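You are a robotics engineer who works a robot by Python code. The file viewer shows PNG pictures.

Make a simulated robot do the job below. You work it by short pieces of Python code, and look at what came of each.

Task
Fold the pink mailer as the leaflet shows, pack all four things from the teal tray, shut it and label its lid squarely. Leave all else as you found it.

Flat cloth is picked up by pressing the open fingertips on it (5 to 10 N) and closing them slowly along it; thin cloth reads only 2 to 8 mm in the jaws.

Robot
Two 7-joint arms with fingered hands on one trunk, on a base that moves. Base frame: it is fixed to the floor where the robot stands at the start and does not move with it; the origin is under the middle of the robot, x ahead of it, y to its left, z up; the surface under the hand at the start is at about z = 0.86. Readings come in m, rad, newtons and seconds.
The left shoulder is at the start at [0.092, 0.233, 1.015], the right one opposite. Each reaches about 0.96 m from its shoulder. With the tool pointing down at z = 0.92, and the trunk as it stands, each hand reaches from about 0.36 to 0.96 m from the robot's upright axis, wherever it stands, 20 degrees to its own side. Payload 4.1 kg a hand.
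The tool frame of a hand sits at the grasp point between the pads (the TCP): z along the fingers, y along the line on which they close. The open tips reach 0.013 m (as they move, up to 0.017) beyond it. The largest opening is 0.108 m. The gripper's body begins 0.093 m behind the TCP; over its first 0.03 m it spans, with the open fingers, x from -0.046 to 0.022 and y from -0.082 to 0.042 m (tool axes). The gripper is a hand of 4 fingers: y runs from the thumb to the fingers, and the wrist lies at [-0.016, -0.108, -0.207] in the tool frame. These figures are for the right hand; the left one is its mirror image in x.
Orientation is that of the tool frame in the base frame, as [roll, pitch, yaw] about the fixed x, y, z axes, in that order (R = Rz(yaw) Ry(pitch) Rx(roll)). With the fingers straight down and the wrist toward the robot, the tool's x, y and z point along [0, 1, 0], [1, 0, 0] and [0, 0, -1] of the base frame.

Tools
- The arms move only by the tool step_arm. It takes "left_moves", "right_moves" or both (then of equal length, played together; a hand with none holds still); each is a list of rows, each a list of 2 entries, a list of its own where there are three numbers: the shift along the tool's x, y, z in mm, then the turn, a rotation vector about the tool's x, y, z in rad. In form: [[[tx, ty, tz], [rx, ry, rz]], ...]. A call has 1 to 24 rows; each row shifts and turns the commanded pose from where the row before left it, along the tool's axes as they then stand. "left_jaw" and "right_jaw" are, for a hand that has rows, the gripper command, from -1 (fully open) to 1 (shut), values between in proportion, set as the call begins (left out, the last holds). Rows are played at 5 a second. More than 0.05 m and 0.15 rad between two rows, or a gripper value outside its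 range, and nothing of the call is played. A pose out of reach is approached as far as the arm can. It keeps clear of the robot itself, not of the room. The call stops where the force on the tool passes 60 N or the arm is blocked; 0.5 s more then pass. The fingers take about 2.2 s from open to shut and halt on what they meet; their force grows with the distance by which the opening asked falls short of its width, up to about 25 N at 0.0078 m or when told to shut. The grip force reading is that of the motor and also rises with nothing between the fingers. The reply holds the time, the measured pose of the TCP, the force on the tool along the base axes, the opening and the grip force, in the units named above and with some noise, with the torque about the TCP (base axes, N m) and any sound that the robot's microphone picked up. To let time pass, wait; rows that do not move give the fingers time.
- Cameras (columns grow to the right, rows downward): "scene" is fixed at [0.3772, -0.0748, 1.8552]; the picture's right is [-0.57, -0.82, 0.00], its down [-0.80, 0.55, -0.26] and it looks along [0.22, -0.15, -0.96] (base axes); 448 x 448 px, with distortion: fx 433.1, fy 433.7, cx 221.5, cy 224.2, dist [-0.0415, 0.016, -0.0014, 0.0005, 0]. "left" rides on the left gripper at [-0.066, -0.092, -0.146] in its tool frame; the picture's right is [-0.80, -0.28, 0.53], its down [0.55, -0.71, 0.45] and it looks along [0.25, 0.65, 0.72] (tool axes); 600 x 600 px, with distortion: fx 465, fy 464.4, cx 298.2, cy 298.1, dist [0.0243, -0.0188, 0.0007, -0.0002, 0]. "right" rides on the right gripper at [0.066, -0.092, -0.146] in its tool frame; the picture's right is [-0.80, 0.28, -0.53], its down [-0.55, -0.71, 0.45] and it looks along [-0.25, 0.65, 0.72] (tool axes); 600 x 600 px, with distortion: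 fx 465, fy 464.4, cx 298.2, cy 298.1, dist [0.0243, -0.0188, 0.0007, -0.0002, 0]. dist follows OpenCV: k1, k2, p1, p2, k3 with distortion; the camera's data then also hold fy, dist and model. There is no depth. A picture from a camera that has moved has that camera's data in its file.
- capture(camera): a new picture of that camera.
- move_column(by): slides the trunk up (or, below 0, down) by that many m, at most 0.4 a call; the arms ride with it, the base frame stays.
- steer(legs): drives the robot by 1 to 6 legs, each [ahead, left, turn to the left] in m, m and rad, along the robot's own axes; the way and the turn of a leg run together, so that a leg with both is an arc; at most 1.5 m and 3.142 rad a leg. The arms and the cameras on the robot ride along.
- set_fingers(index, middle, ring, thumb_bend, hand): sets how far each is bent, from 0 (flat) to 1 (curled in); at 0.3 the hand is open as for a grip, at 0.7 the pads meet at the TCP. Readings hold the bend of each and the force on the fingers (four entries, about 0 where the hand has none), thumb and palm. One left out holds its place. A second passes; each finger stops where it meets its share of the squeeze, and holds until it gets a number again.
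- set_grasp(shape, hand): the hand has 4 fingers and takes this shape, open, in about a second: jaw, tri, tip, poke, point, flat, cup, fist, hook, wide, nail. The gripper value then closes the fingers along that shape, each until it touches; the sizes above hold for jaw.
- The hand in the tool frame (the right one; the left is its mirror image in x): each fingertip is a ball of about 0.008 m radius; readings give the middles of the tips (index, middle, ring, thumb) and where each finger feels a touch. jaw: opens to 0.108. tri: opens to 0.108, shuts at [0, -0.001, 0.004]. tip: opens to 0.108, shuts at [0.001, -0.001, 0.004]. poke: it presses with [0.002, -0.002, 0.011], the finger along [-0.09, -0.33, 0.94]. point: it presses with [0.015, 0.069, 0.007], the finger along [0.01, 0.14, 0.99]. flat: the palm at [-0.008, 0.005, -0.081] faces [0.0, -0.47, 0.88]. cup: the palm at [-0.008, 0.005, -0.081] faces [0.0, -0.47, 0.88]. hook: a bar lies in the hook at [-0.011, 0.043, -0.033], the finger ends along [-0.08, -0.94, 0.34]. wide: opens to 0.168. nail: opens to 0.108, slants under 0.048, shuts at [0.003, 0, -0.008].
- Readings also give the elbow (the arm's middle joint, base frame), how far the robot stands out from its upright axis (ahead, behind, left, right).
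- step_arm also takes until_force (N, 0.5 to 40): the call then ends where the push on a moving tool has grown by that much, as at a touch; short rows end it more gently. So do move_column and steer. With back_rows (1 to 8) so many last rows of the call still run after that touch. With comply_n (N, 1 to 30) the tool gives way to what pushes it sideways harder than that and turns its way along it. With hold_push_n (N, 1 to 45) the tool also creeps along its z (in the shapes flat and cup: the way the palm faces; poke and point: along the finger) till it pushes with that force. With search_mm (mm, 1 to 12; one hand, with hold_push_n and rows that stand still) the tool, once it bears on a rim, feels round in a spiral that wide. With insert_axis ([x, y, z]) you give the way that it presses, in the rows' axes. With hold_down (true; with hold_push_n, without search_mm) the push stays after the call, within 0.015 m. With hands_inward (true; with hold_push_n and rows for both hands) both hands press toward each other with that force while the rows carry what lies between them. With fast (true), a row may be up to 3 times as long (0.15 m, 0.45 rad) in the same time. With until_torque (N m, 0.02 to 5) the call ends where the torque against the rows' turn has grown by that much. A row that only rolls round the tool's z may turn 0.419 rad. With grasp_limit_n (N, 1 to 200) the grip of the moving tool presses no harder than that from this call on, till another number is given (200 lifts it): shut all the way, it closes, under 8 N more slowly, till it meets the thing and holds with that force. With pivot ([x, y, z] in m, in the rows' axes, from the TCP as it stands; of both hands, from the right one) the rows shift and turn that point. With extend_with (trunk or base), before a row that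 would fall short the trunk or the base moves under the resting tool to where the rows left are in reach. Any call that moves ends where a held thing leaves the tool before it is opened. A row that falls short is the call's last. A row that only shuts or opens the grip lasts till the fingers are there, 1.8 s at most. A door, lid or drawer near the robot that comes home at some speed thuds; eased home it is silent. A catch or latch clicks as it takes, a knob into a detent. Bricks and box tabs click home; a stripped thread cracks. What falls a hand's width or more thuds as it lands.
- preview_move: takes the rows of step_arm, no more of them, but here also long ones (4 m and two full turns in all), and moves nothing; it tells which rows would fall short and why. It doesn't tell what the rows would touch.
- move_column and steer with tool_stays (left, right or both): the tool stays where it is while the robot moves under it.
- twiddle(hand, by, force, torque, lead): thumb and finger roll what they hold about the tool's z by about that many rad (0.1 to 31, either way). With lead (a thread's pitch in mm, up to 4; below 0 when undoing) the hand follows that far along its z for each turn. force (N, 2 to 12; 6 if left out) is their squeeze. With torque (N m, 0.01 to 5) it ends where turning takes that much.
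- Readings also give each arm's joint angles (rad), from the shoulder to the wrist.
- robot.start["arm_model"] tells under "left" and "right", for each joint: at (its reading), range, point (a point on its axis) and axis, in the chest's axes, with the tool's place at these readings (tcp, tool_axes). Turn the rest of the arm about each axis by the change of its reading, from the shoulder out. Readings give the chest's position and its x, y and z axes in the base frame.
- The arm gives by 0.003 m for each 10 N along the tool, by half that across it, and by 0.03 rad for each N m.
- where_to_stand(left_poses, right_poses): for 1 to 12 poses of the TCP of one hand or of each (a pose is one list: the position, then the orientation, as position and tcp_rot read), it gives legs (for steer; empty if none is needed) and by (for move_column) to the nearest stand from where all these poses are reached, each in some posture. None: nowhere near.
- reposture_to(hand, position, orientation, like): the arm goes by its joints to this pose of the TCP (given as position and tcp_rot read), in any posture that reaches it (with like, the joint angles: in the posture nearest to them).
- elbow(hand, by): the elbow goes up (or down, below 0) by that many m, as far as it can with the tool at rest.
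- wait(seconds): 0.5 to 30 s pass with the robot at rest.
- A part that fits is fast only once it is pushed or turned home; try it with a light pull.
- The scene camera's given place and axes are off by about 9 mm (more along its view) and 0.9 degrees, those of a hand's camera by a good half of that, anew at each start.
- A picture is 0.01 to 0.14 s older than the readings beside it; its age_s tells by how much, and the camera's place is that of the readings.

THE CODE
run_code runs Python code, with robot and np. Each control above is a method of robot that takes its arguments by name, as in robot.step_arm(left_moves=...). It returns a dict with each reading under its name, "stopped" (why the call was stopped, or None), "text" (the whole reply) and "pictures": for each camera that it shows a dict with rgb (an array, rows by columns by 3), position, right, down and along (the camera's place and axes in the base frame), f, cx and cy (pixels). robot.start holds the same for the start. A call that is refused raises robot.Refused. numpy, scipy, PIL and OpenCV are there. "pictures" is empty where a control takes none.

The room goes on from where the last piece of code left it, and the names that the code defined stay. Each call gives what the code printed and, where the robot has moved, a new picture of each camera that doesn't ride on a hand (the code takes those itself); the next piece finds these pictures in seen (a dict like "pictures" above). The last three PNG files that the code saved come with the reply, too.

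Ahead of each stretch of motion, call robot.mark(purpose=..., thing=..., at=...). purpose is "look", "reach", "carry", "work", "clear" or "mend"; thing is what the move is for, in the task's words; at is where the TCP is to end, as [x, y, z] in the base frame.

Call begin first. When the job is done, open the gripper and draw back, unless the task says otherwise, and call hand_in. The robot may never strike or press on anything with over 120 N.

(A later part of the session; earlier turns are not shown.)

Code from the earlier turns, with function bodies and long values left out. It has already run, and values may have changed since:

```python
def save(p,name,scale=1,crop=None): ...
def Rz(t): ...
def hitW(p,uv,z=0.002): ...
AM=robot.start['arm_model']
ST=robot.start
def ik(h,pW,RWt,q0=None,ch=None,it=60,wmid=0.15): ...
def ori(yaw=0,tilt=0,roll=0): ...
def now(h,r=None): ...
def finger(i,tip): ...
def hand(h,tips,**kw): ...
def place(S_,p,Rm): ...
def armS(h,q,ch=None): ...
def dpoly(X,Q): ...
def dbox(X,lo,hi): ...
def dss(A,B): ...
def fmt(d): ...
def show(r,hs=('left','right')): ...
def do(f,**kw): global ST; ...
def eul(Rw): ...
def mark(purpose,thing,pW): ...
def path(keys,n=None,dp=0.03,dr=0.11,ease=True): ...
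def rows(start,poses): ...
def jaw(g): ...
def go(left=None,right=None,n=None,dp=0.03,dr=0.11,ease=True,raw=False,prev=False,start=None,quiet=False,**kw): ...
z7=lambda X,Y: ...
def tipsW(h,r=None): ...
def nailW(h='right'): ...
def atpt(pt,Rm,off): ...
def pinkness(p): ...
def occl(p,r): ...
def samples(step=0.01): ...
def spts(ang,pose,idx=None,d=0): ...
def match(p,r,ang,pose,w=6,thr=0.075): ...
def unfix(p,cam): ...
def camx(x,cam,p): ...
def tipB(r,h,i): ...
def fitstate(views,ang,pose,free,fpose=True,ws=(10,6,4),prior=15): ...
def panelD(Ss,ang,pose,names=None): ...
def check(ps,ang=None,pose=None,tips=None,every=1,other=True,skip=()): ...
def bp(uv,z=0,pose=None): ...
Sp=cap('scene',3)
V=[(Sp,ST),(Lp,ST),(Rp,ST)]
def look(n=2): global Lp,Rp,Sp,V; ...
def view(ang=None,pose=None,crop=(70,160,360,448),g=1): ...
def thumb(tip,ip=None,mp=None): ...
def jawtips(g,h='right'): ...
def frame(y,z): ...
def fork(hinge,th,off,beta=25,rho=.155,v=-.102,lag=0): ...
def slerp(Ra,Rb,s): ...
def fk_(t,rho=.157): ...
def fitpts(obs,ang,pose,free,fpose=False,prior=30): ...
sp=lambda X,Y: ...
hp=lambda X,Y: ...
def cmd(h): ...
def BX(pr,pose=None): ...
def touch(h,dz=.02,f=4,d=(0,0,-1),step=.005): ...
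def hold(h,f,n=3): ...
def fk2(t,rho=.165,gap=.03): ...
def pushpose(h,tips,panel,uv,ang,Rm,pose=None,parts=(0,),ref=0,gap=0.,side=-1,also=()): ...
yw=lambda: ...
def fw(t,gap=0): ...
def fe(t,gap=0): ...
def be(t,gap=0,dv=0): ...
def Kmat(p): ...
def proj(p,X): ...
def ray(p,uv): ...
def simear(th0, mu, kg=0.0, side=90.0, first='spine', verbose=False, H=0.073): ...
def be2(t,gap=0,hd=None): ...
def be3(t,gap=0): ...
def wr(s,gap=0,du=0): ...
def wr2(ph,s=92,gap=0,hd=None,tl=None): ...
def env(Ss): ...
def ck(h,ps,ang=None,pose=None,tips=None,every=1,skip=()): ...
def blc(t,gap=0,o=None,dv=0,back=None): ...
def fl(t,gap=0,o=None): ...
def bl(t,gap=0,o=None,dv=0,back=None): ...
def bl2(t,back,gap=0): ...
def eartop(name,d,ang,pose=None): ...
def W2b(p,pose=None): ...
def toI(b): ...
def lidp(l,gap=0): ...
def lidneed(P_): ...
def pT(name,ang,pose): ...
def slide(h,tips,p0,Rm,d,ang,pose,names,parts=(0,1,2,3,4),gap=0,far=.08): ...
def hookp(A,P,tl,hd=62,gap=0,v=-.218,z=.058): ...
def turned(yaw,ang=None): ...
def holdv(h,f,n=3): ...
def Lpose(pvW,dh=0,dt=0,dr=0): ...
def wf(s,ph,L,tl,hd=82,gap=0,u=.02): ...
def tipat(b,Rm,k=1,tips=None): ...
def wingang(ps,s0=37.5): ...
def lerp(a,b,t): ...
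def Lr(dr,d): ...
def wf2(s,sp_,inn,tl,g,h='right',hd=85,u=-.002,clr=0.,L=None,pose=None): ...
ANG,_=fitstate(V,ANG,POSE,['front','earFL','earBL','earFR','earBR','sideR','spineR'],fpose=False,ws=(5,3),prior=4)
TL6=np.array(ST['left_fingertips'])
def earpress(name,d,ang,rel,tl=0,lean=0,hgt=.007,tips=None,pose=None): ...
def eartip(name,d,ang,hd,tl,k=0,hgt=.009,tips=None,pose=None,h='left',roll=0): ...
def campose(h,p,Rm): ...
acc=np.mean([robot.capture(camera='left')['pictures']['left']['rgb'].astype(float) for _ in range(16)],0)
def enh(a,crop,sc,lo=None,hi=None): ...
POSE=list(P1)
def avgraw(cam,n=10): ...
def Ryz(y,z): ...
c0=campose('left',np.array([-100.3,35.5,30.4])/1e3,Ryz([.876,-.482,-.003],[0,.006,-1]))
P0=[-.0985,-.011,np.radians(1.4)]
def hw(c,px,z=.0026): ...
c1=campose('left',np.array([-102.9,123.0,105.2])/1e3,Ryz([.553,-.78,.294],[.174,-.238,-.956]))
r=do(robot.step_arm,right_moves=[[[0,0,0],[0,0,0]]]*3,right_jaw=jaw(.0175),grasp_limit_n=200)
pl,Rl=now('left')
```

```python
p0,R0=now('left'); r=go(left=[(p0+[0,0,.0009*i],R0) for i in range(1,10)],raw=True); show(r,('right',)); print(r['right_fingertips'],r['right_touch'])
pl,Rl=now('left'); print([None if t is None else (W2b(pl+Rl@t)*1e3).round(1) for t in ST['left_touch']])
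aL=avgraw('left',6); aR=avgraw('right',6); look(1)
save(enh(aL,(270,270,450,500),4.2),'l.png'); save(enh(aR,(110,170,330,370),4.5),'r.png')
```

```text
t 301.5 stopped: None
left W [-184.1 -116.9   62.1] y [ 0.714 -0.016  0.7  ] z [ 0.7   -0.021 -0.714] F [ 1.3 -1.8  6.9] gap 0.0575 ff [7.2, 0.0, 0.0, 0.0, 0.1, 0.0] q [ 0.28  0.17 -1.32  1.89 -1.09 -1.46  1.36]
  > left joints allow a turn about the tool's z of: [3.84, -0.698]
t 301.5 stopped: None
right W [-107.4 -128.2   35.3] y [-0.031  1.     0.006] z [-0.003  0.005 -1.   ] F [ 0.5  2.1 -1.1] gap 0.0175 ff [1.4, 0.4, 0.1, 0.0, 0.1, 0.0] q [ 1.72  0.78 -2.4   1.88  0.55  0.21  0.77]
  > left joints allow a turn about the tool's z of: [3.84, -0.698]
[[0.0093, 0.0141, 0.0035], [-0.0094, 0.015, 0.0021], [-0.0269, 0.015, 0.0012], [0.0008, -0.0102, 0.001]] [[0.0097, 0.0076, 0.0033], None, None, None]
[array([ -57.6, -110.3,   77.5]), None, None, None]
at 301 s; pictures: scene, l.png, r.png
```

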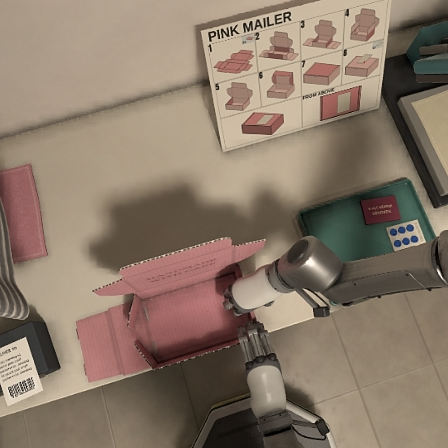

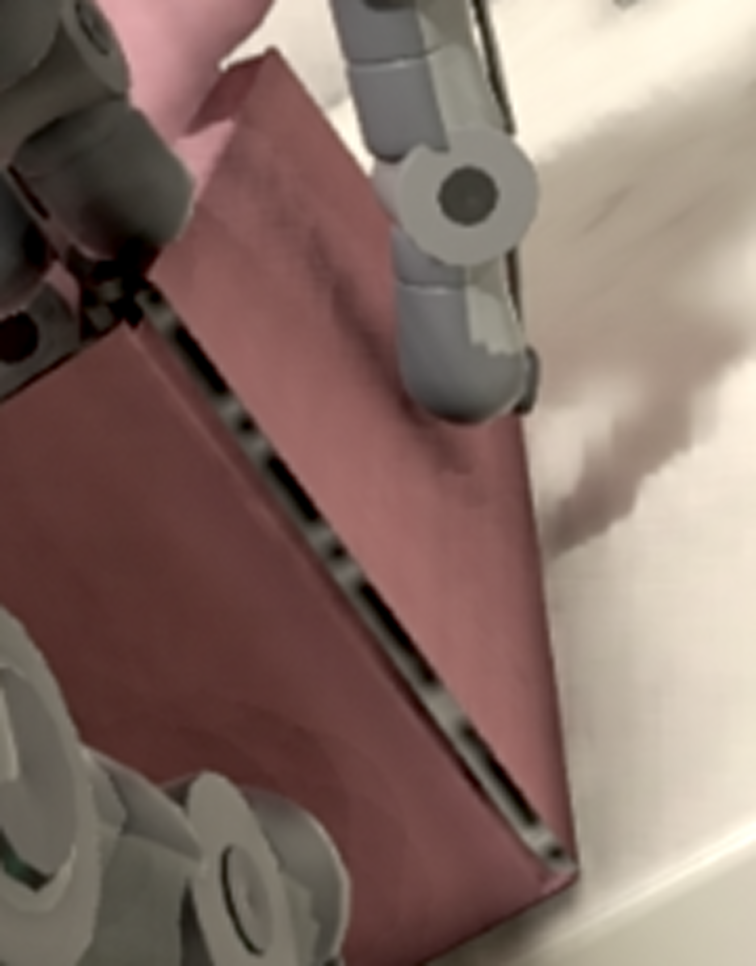

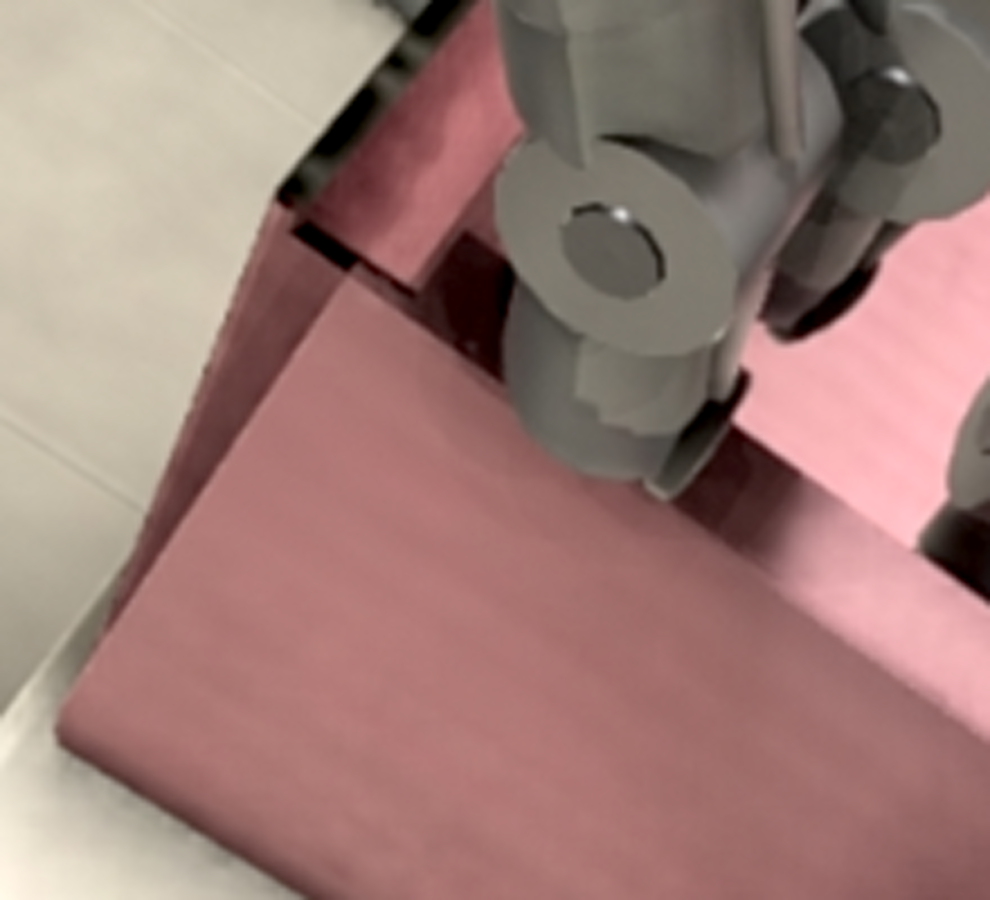

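```python
r=do(robot.step_arm,right_moves=[[[0,0,0],[0,0,0]]]*3,right_jaw=jaw(.022)); show(r); print(r['right_fingertips'],r['right_touch'])
p0,R0=now('left'); r=go(left=[(p0+[0,0,.0008*i],R0) for i in range(1,7)],raw=True); show(r,('right',)); print(r['right_fingertips'],r['right_touch'])
pl,Rl=now('left'); print([None if t is None else (W2b(pl+Rl@t)*1e3).round(1) for t in ST['left_touch']])
aL=avgraw('left',6); aR=avgraw('right',6); look(1)
save(enh(aL,(270,270,450,500),4.2),'l.png'); save(enh(aR,(110,170,330,370),4.5),'r.png')
```

```text
t 302.8 stopped: None
left W [-185.9 -116.2   61.1] y [ 0.719 -0.016  0.695] z [ 0.695 -0.021 -0.719] F [-0.5 -0.5  2.6] gap 0.0587 ff [3.1, 0.0, 0.0, 0.0, 0.0, 0.0] q [ 0.28  0.17 -1.32  1.89 -1.09 -1.47  1.36]
right W [-107.3 -128.4   35.2] y [-0.031  1.     0.006] z [-0.003  0.005 -1.   ] F [0.3 0.4 0.7] gap 0.0217 ff [0.0, 0.2, 0.0, 0.1, 0.0, 0.1] q [ 1.72  0.78 -2.4   1.88  0.55  0.21  0.77]
  > right joints allow a turn about the tool's z of: [2.793, -6.283]
Traceback (most recent call last):
  File "code205", line 1, in <module>
    r=do(robot.step_arm,right_moves=[[[0,0,0],[0,0,0]]]*3,right_jaw=jaw(.022)); show(r); print(r['right_fingertips'],r['right_touch'])
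                                                                                                                     ~^^^^^^^^^^^^^^^
KeyError: 'right_touch'
at 303 s; pictures: scene
```

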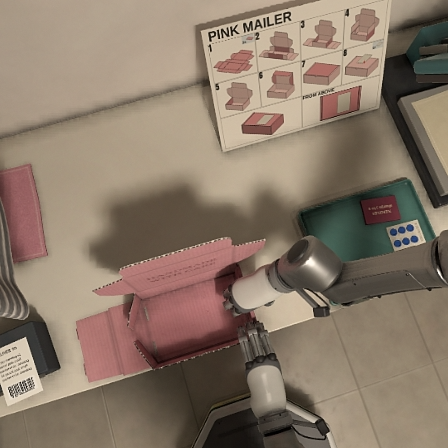

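```python
p0,R0=now('left'); r=go(left=[(p0+[0,0,z],R0) for z in (.001,.002,.003,.0045,.007,.011)],raw=True); show(r,('right',)); print(r['right_fingertips'],r.get('right_touch'))
aL=avgraw('left',6); aR=avgraw('right',6); look(1)
save(enh(aL,(270,270,450,500),4.2),'l.png'); save(enh(aR,(110,170,370,400),3.8),'r.png'); save(Sp,'s.png',6,(180,250,330,400))
```

```text
t 304.3 stopped: None
left W [-184.1 -115.5   70.2] y [ 0.72  -0.016  0.694] z [ 0.693 -0.019 -0.72 ] F [-0.3 -1.1  1.1] gap 0.0598 ff [0.1, 0.1, 0.0, 0.0, 0.0, 0.1] q [ 0.28  0.16 -1.31  1.91 -1.08 -1.48  1.32]
  > left joints allow a turn about the tool's z of: [4.014, -0.698]
t 304.3 stopped: None
right W [-107.1 -128.3   35.2] y [-0.031  1.     0.006] z [-0.003  0.005 -1.   ] F [-0.4  0.5  0.7] gap 0.0215 ff [0.0, 0.4, 0.1, 0.0, 0.0, 0.0] q [ 1.72  0.78 -2.4   1.88  0.55  0.21  0.77]
  > left joints allow a turn about the tool's z of: [4.014, -0.698]
[[0.0078, 0.0173, 0.0027], [-0.0085, 0.0149, 0.0031], [-0.027, 0.0174, 0.0009], [0.0013, -0.0129, 0.0008]] [None, [-0.0087, 0.0078, 0.0033], None, None]
at 304 s; pictures: scene, l.png, r.png, s.png
```

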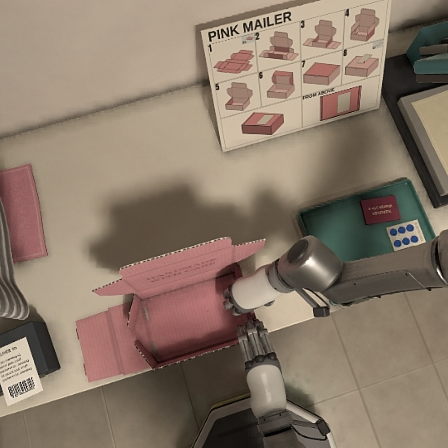

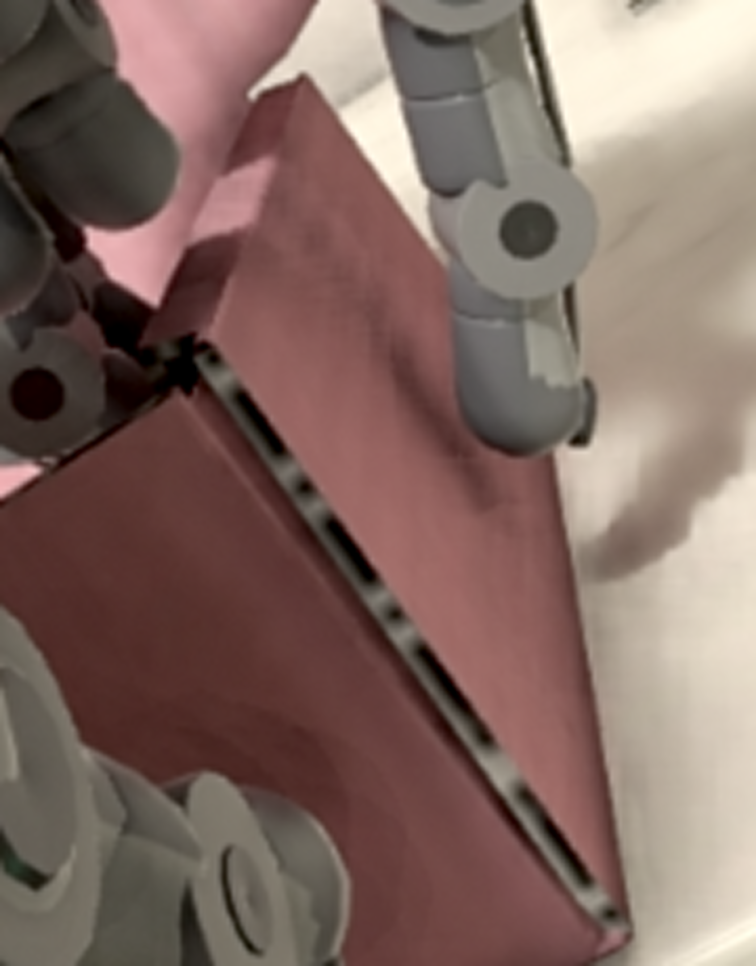

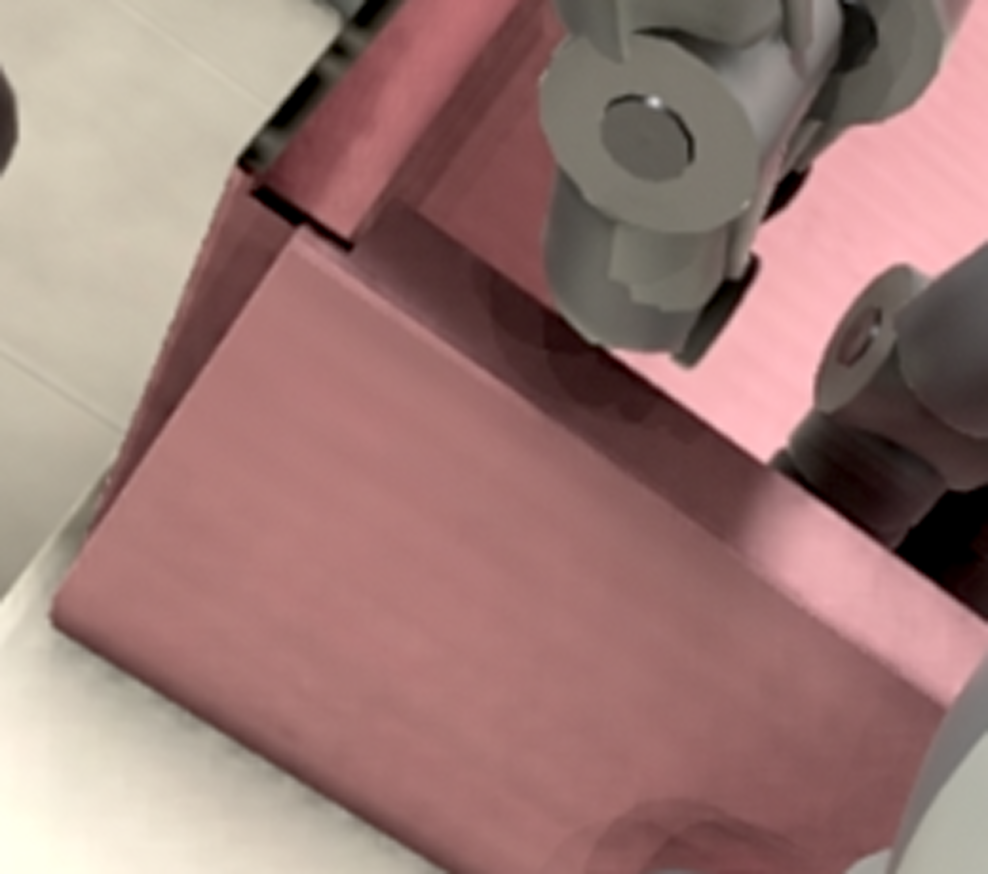

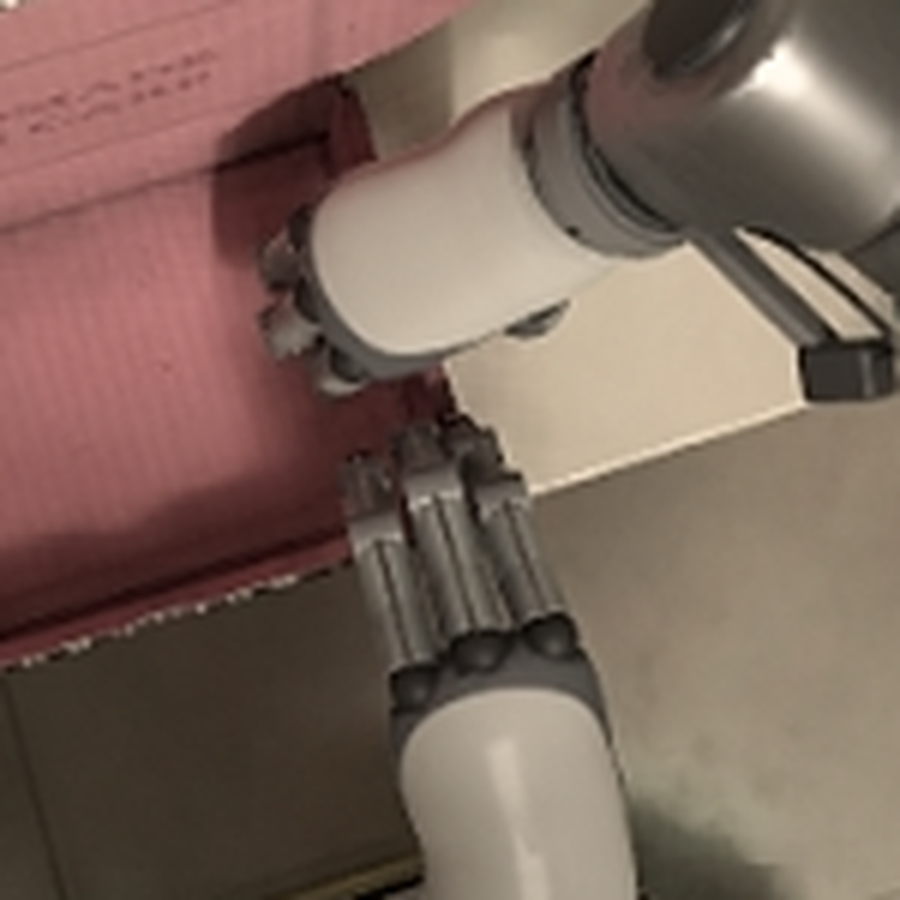

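```python
mark('work','pink mailer (check that the right wall holds)',now('right')[0])
r=do(robot.step_arm,right_moves=[[[0,0,0],[0,0,0]]]*4,right_jaw=jaw(.05)); show(r); print(r['right_fingertips'],r.get('right_touch'))
aL=avgraw('left',6); aR=avgraw('right',6); look(2)
save(enh(aL,(270,270,450,500),4.2),'l.png'); save(enh(aR,(110,170,370,400),3.8),'r.png'); save(Sp,'s.png',6,(180,250,330,400))
```

```text
t 305.9 stopped: None
left W [-184.  -115.6   69.9] y [ 0.72  -0.016  0.694] z [ 0.693 -0.019 -0.72 ] F [0.2 0.5 0.7] gap 0.0598 ff [0.0, 0.1, 0.0, 0.1, 0.0, 0.0] q [ 0.28  0.16 -1.31  1.91 -1.08 -1.48  1.33]
right W [-107.2 -128.3   35.1] y [-0.031  1.     0.006] z [-0.003  0.005 -1.   ] F [-0.4 -0.2 -0.3] gap 0.0503 ff [0.0, 0.0, 0.1, 0.0, 0.0, 0.1] q [ 1.72  0.78 -2.4   1.88  0.55  0.21  0.77]
  > right joints allow a turn about the tool's z of: [2.793, -6.283]
[[0.0097, 0.0318, 0.004], [-0.0107, 0.0332, 0.0045], [-0.0276, 0.0333, 0.0015], [-0.0027, -0.0323, 0.0029]] None
at 306 s; pictures: scene, l.png, r.png, s.png
```

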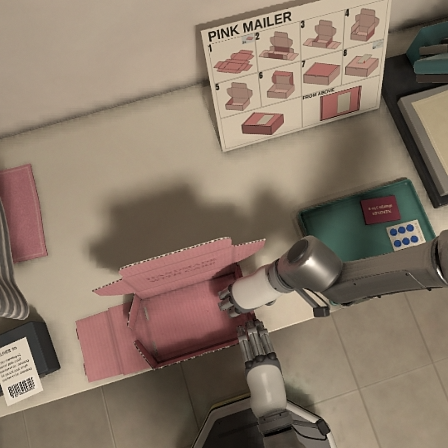

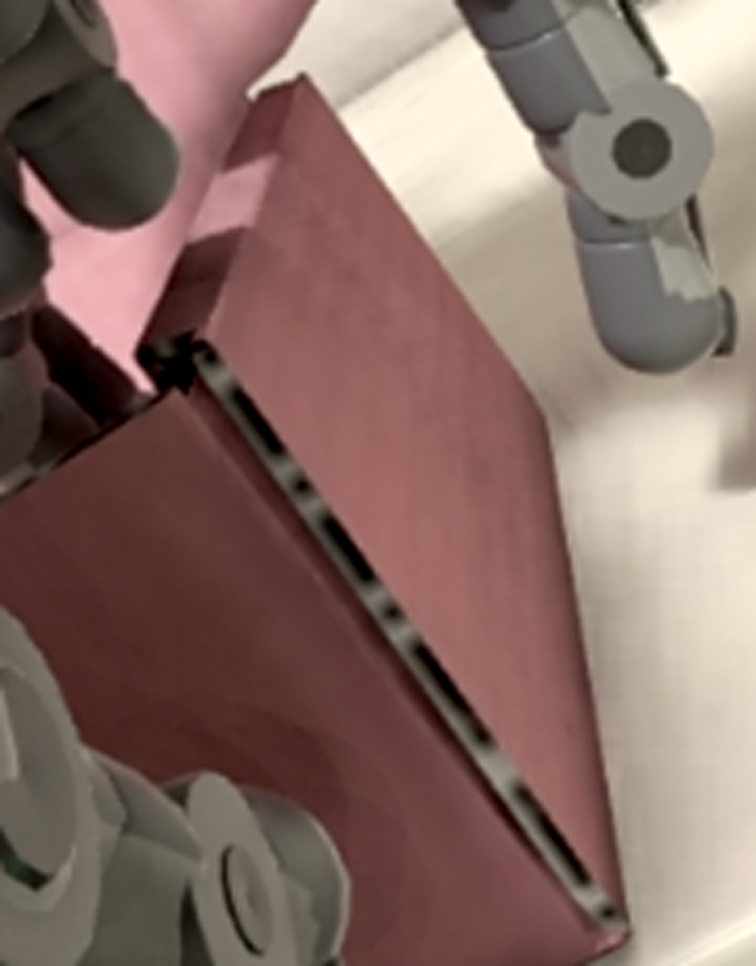

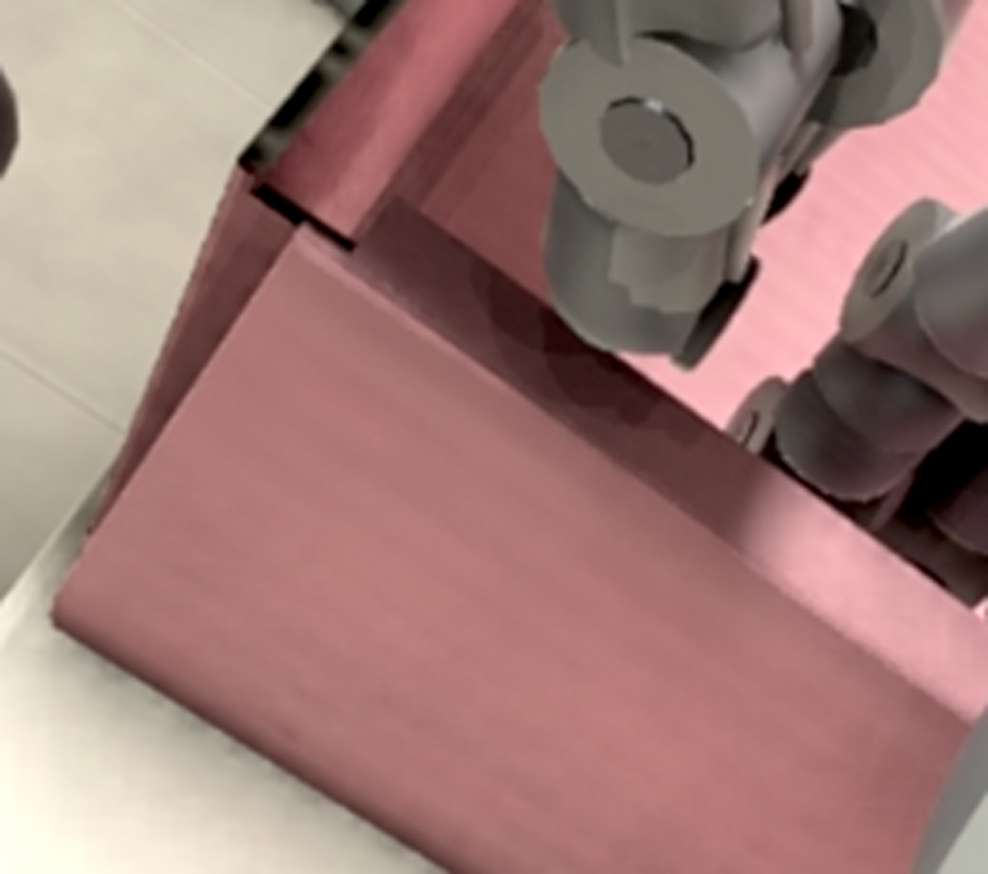

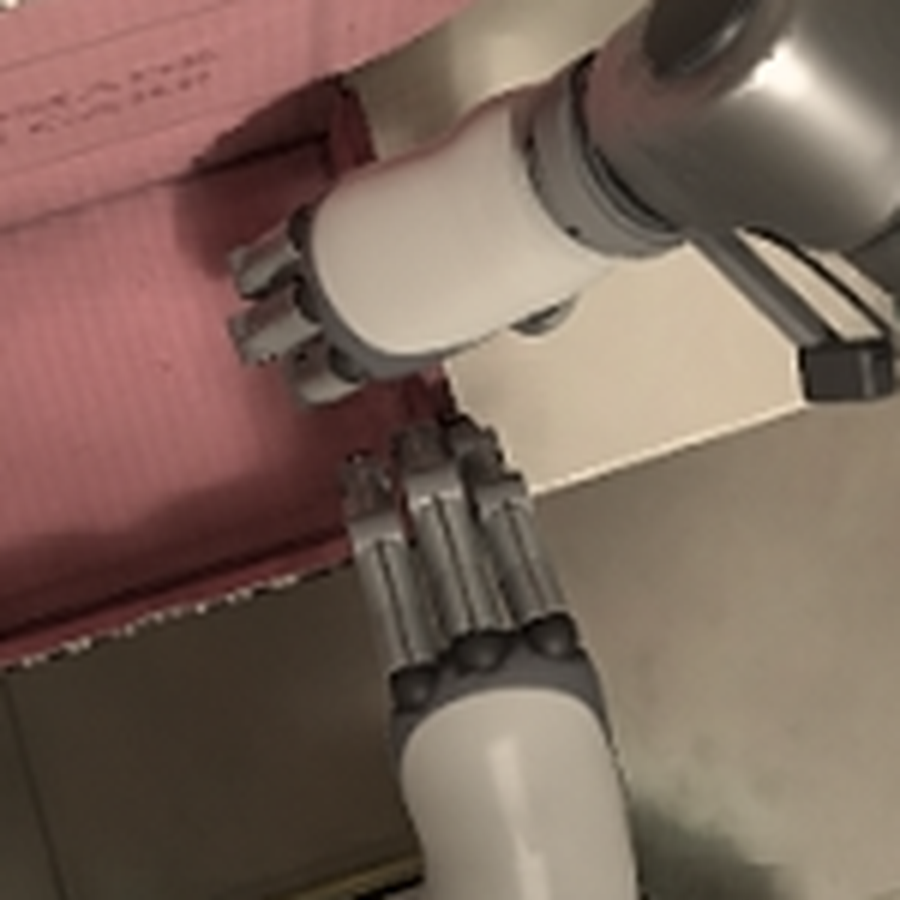

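```python
LOG=[]
def snd(r):
    for l in r['text'].split('\n'):
        if any(w in l.lower() for w in('click','sound','heard','thud','micro','crack')): print('  !! SOUND:',l[:300])
def do(f,**kw):
    global ST
    r=f(**kw); ST=r; LOG.append(r['text']); snd(r); return r
_cap0=robot.capture(camera='scene'); print(_cap0['text'][:300])
ANG.update(spineR=90,innerR=90,front=84)
A1,P1=fitstate(V,ANG,[POSE[0],POSE[1],POSE[2]+.02],['back','front','earFL','earBL','lid'],ws=(6,4,3),prior=4)
ANG.update({k:A1[k] for k in('back','front','earFL','earBL','lid')}); POSE=list(P1); view()
for PN in ([-.097,-.085,np.radians(14)],[-.102,-.085,np.radians(11)],[-.097,-.06,np.radians(14)]):
    k=(bp((-.008,-.1135),.036,PN),ori(np.degrees(PN[2])+90,0,0)); ck('right',[k]); k=(k[0],ori(np.degrees(PN[2])+90,10,0)); ck('right',[k])
```

```text
taken
n [126, 114, 59] pose [-99.9 -13.1] -0.35 {'back': '85.7±0.5', 'front': '87.1±0.3', 'earFL': '70.4±2.7', 'earBL': '60.3±3.2', 'lid': '1.7±0.6'}
0 [ -77 -197   36] e4 m0.02 table 24 LR 47
0 [ -77 -197   36] e0 m0.07 table 20 LR 51
0 [ -88 -198   36] e3 m0.02 table 24 LR 39
0 [ -88 -198   36] e0 m0.10 table 20 LR 44
0 [ -77 -172   36] e2 m0.02 table 24 LR 39
0 [ -77 -172   36] e0 m0.09 table 20 LR 41
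at 306 s; pictures: l.png, r.png, s.png
```

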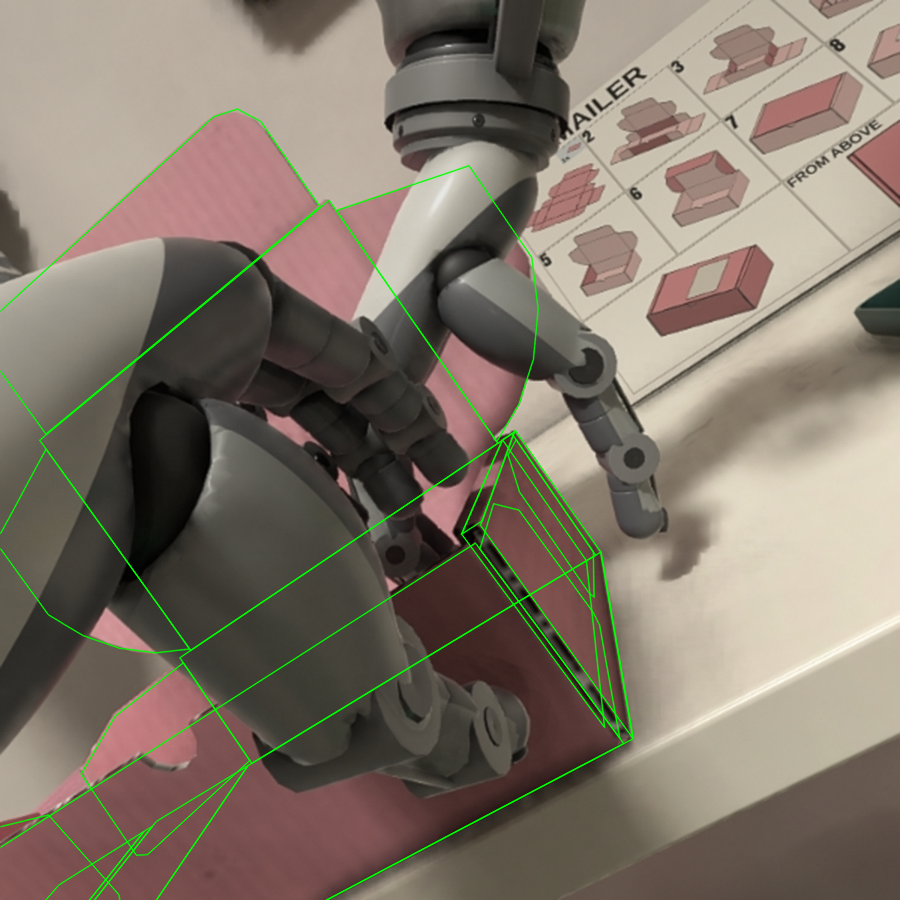

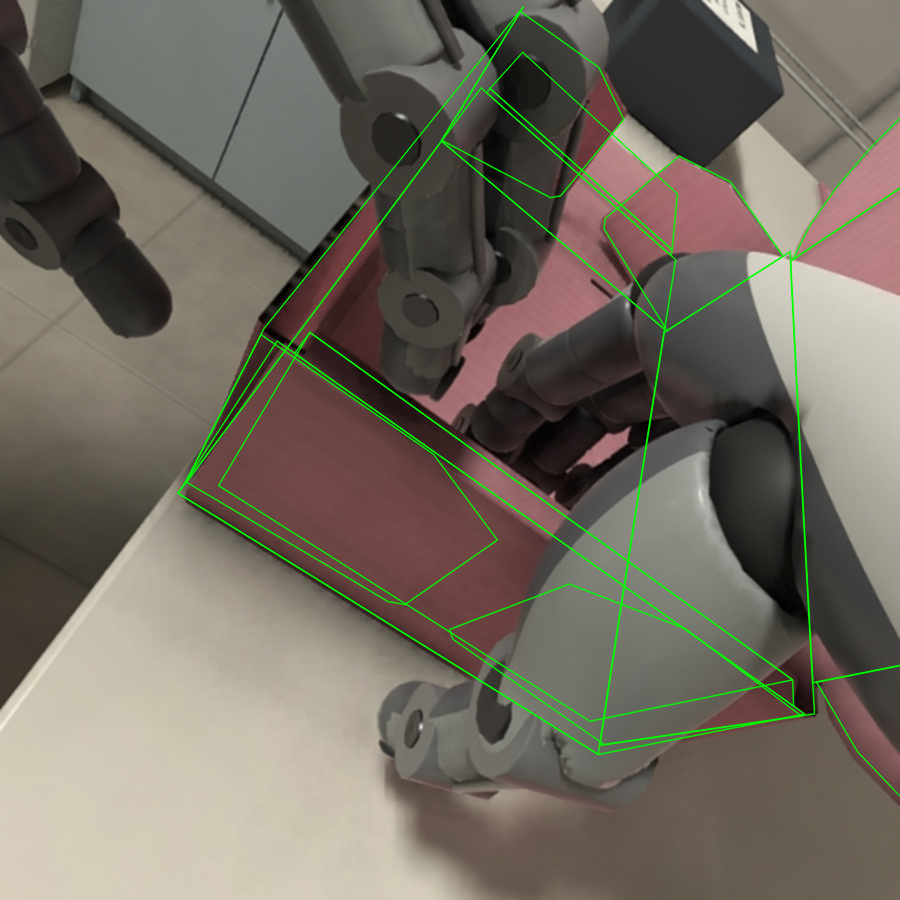

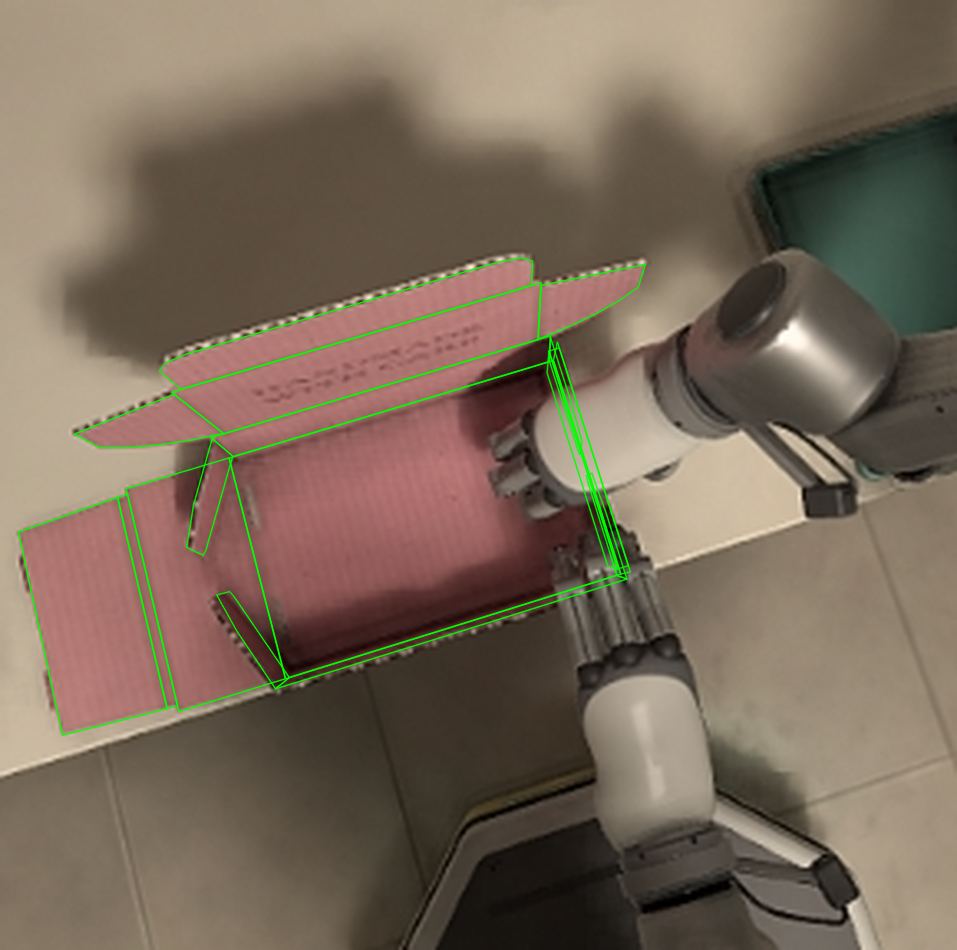

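```python
look(2); view()
for h in ('left','right'): print(h,now(h)[0],tipsW(h))
```

```text
left [-0.184  -0.1156  0.0699] [[-0.1546 -0.1236  0.093 ]
 [-0.1546 -0.1081  0.0923]
 [-0.1558 -0.0886  0.0967]
 [-0.2096 -0.1116  0.0422]]
right [-0.1072 -0.1283  0.0351] [[-0.1179 -0.0968  0.0313]
 [-0.0976 -0.0948  0.0308]
 [-0.0807 -0.0942  0.0337]
 [-0.1035 -0.1605  0.032 ]]
at 306 s; pictures: l.png, r.png, s.png
```

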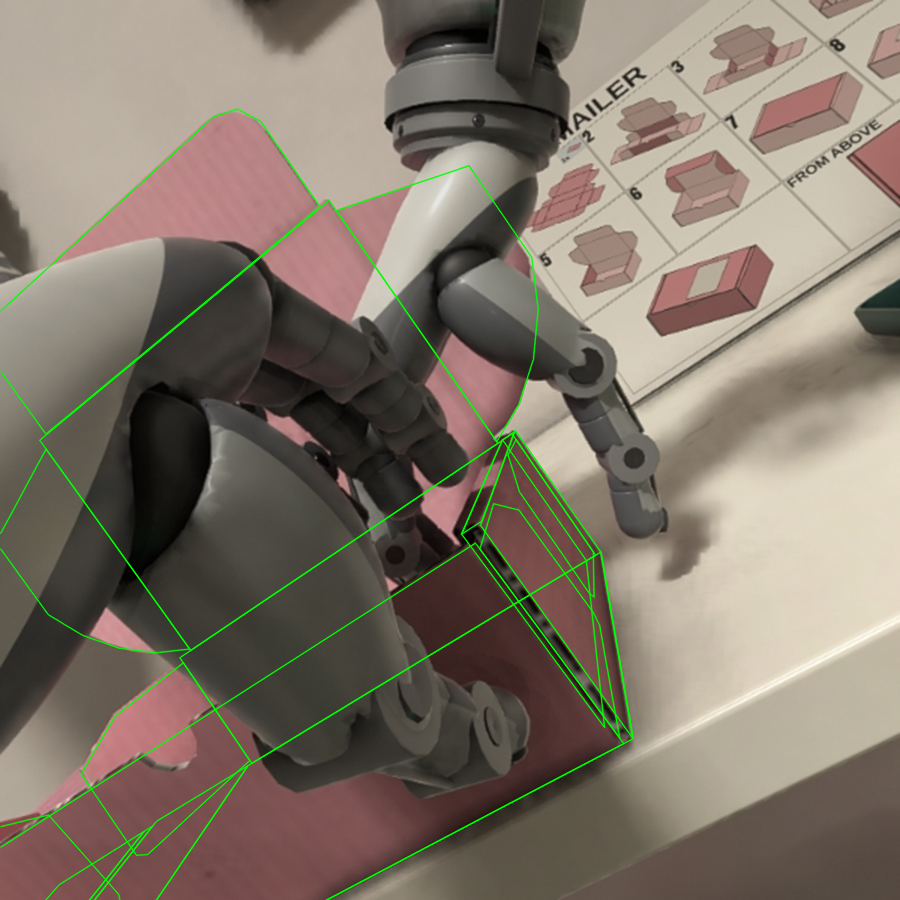

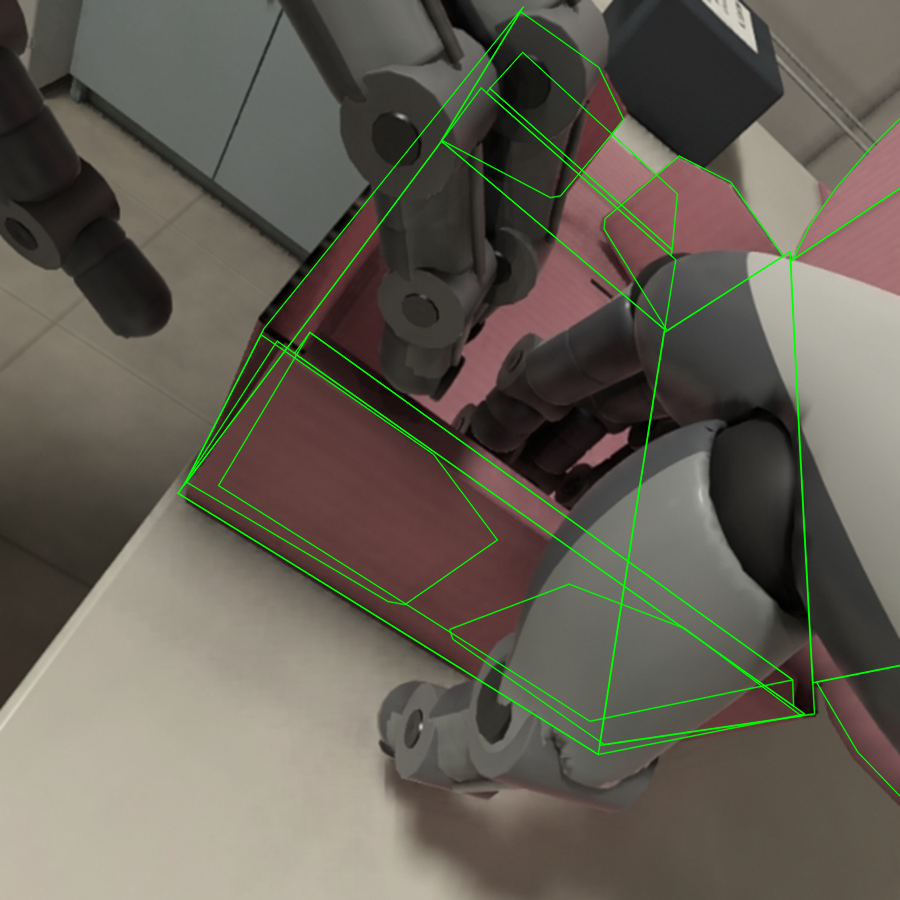

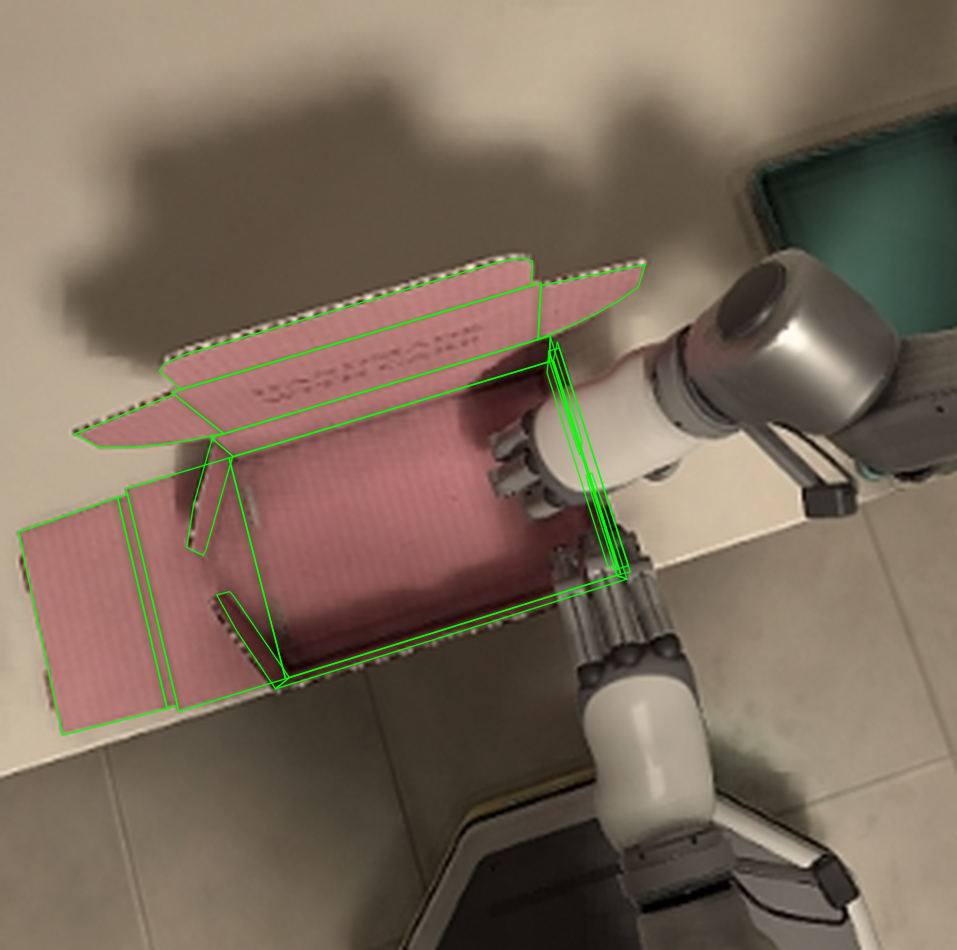

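```python
show(ST)
print(np.array(AM['right']['range']).round(2))
def carry(k,pose0,pose1):
    p,Rm=k; d=pose1[2]-pose0[2]; return (np.r_[pose1[:2],0]+Rz(d)@(p-np.r_[pose0[:2],0]),Rz(d)@Rm)
k0=now('right')
for P1 in ([-.115,-.075,8],[-.108,-.075,10],[-.10,-.075,13],[-.10,-.06,13],[-.108,-.09,10]):
    P1=[P1[0],P1[1],np.radians(P1[2])]
    k1=carry(k0,POSE,P1); print(np.round(P1,3),k1[0].round(3),'corner u',bp((-.0686,.2675),0,P1).round(3))
    ps=go(right=[k1],prev=True); q=ik('right',*k1); print(q[0].round(2),q[1:4])
```

```text
t 305.9 stopped: None
left W [-184.  -115.6   69.9] y [ 0.72  -0.016  0.694] z [ 0.693 -0.019 -0.72 ] F [0.2 0.5 0.7] gap 0.0598 ff [0.0, 0.1, 0.0, 0.1, 0.0, 0.0] q [ 0.28  0.16 -1.31  1.91 -1.08 -1.48  1.33]
right W [-107.2 -128.3   35.1] y [-0.031  1.     0.006] z [-0.003  0.005 -1.   ] F [-0.4 -0.2 -0.3] gap 0.0503 ff [0.0, 0.0, 0.1, 0.0, 0.0, 0.1] q [ 1.72  0.78 -2.4   1.88  0.55  0.21  0.77]
  > right joints allow a turn about the tool's z of: [2.793, -6.283]
[[-1.15  2.97]
 [-0.4   2.57]
 [-2.57  2.57]
 [ 0.03  2.51]
 [-2.86  2.86]
 [-2.01  2.01]
 [-3.    3.  ]]
[-0.115 -0.075  0.14 ] [-0.105 -0.19   0.035] corner u [-0.22  0.18  0.  ]
3 rows every row is in reach
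right fingertips at the last pose, as now bent (base frame): [[0.395, -0.199, 0.891], [0.414, -0.2, 0.891], [0.432, -0.202, 0.894], [0.399, -0.265, 0.892]]
[ 1.4   0.98 -1.98  1.6  -0.55  0.61  1.51] (np.float64(2.9893669801409083e-16), np.float64(5.993515904920848e-16), np.float64(0.589014841961532))
[-0.108 -0.075  0.175] [-0.094 -0.19   0.035] corner u [-0.222  0.177  0.   ]
3 rows every row is in reach
right fingertips at the last pose, as now bent (base frame): [[0.405, -0.202, 0.891], [0.424, -0.202, 0.891], [0.442, -0.204, 0.894], [0.411, -0.267, 0.892]]
[ 1.38  0.96 -1.93  1.54 -0.58  0.68  1.5 ] (np.float64(2.2887833992611187e-16), np.float64(1.98173239679067e-16), np.float64(0.6399158540261667))
[-0.1   -0.075  0.227] [-0.08  -0.189  0.035] corner u [-0.227  0.17   0.   ]
3 rows every row is in reach
right fingertips at the last pose, as now bent (base frame): [[0.417, -0.205, 0.891], [0.436, -0.205, 0.891], [0.454, -0.206, 0.894], [0.427, -0.271, 0.892]]
[ 1.35  0.93 -1.87  1.45 -0.6   0.77  1.47] (np.float64(4.47545209131181e-16), np.float64(1.8541447272981833e-16), np.float64(0.6980070674782966))
[-0.1   -0.06   0.227] [-0.08  -0.174  0.035] corner u [-0.227  0.185  0.   ]
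3 rows every row is in reach
right fingertips at the last pose, as now bent (base frame): [[0.421, -0.191, 0.891], [0.44, -0.191, 0.891], [0.458, -0.191, 0.894], [0.431, -0.256, 0.892]]
[ 1.37  0.9  -1.89  1.46 -0.59  0.75  1.48] (np.float64(2.0014830212433605e-16), np.float64(6.403030092499954e-16), np.float64(0.6751539812453564))
[-0.108 -0.09   0.175] [-0.094 -0.205  0.035] corner u [-0.222  0.162  0.   ]
4 rows every row is in reach
right fingertips at the last pose, as now bent (base frame): [[0.401, -0.216, 0.891], [0.42, -0.217, 0.891], [0.437, -0.218, 0.894], [0.407, -0.282, 0.892]]
[ 1.35  0.99 -1.9   1.53 -0.6   0.71  1.49] (np.float64(4.1910000110727263e-16), np.float64(1.2377971315341659e-15), np.float64(0.6689091215632703))
at 306 s; pictures: scene
```

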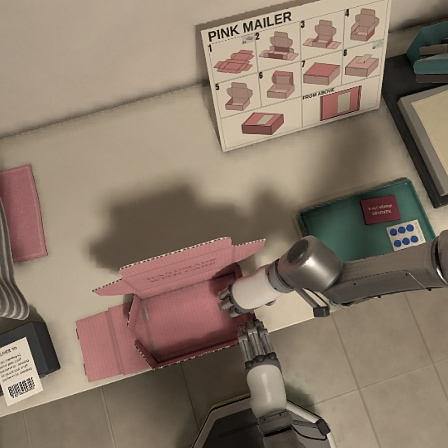

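```python
P1=[-.105,-.075,np.radians(12)]
def bk(b,hd,tl=0,roll=0,pose=None):
    pose=POSE if pose is None else pose; return (bp(b[:2],b[2],pose),ori(np.degrees(pose[2])+hd,tl,roll))
def earang(h,tips,k,name,ang,pose,lo=40,hi=175):
    "smallest ear angle that clears the hand (hand outside the ear)"
    Ss=place(hand(h,tips)[0],*k)
    for a in np.arange(hi,lo,-1.):
        if panelD(Ss,dict(ang,**{name:a}),pose,[name])[name]<=.001: return a+1
    return None
for v in (.17,.155,.14,.12,.10,.09,.08,.075):
    k=bk((0,v,.04),9,0,0,P1); print(v,earang('left',TL6,k,'earFL',ANG,P1),earang('left',TL6,k,'earBL',ANG,P1))
ps=[bk((0,.165,.10),9,0,0,P1),bk((0,.16,.04),9,0,0,P1),bk((0,.12,.04),9,0,0,P1),bk((0,.08,.04),9,0,0,P1)]
ck('left',ps,ANG,P1,TL6,skip=('earFL','earBL'))
```

```text
0.17 47.0 46.0
0.155 59.0 57.0
0.14 76.0 73.0
0.12 104.0 104.0
0.1 130.0 136.0
0.09 139.0 146.0
0.08 146.0 153.0
0.075 149.0 155.0
0 [-139   86  100] e15 m0.02  LR 142
1 [-138   82   40] e0 m0.14 table 28 LR 104
2 [-130   42   40] e0 m0.14 table 28 LR 78
3 [-122    3   40] e0 m0.15 table 28 LR 57
at 306 s; pictures: none, as the robot has not moved
```

```python
import linecache
ks=[k for k in linecache.cache if not k.startswith('/')]
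print(len(ks),ks[:3],ks[-3:], go.__code__.co_filename)
```

```text
216 ['code0', 'code1', 'code2'] ['code213', 'code214', 'code215'] code13
at 306 s; pictures: none, as the robot has not moved
```

```python
P0=list(POSE); P1=[-.105,-.075,np.radians(12)]
p0,R0=now('left'); kR0=now('right')
kE=bk((0,.166,.040),9,0,0,P1)
keysL=[(p0,R0),(p0+[-.006,.012,.022],R0),(np.array([-.185,-.045,.115]),ori(3,42)),(np.array([-.175,.05,.118]),ori(12,36)),(bp((-.012,.168),.095,P1),ori(18,22)),(bp((-.002,.168),.062,P1),ori(20,8)),kE]
psL=path(keysL,18)
n0=6; n1=8
e_=lambda s:(1-np.cos(np.pi*s))/2
poses=[list(np.array(P0)+(np.array(P1)-P0)*e_(np.clip((i+1-n0)/n1,0,1))) for i in range(18)]
psR=[carry(kR0,P0,q) for q in poses]
ck('left',psL,ANG,np.array(poses),TL6)
def LR(psL,psR,tL,tR,every=1):
    qL,qR=ST['left_joint angles'],ST['right_joint angles']; out=[]
    for a,b in zip(psL,psR):
        qL=ik('left',*a,qL,it=14,wmid=.06)[0]; qR=ik('right',*b,qR,it=14,wmid=.06)[0]
        out.append(round(dss(np.r_[place(hand('left',tL)[0],*a),armS('left',qL)],np.r_[place(hand('right',tR)[0],*b),armS('right',qR)])*1e3))
    return out
print(LR(psL,psR,TL6,jawtips(.008)))
go(left=psL,right=psR,raw=True,prev=True);
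```

```text
0 [-188 -111   82] e0 m0.54  LR 19
1 [-190 -103   93] e0 m0.52  LR 21
2 [-189  -90  101] e0 m0.48  LR 22
3 [-188  -71  110] e0 m0.43  LR 26
4 [-185  -49  115] e0 m0.39  LR 39
5 [-183  -26  116] e0 m0.35  LR 57
6 [-181    0  117] e0 m0.31  LR 81
7 [-179   26  118] e0 m0.28  LR 104
8 [-175   48  118] e0 m0.25  LR 122
9 [-169   65  115] e0 m0.24  LR 134
10 [-159   80  106] e0 m0.24  LR 143
11 [-152   87   96] e0 m0.26  LR 148
12 [-148   88   86] e0 m0.28  LR 145
13 [-145   89   75] e0 m0.28  LR 136
14 [-142   89   65] e0 m0.24  LR 127
15 [-141   89   56] e0 m0.22  LR 120
16 [-140   88   47] e0 m0.20 table 35 LR 114
17 [-140   87   40] e0 m0.18 table 28 LR 109
[19, 21, 22, 26, 39, 57, 83, 116, 148, 175, 195, 192, 188, 183, 176, 171, 166, 162]
18 rows every row is in reach
left fingertips at the last pose, as now bent (base frame): [[0.485, 0.037, 0.896], [0.484, 0.054, 0.896], [0.483, 0.073, 0.9], [0.409, 0.043, 0.897]]
right fingertips at the last pose, as now bent (base frame): [[0.411, -0.203, 0.891], [0.43, -0.203, 0.891], [0.448, -0.204, 0.894], [0.419, -0.269, 0.892]]
at 306 s; pictures: scene
```

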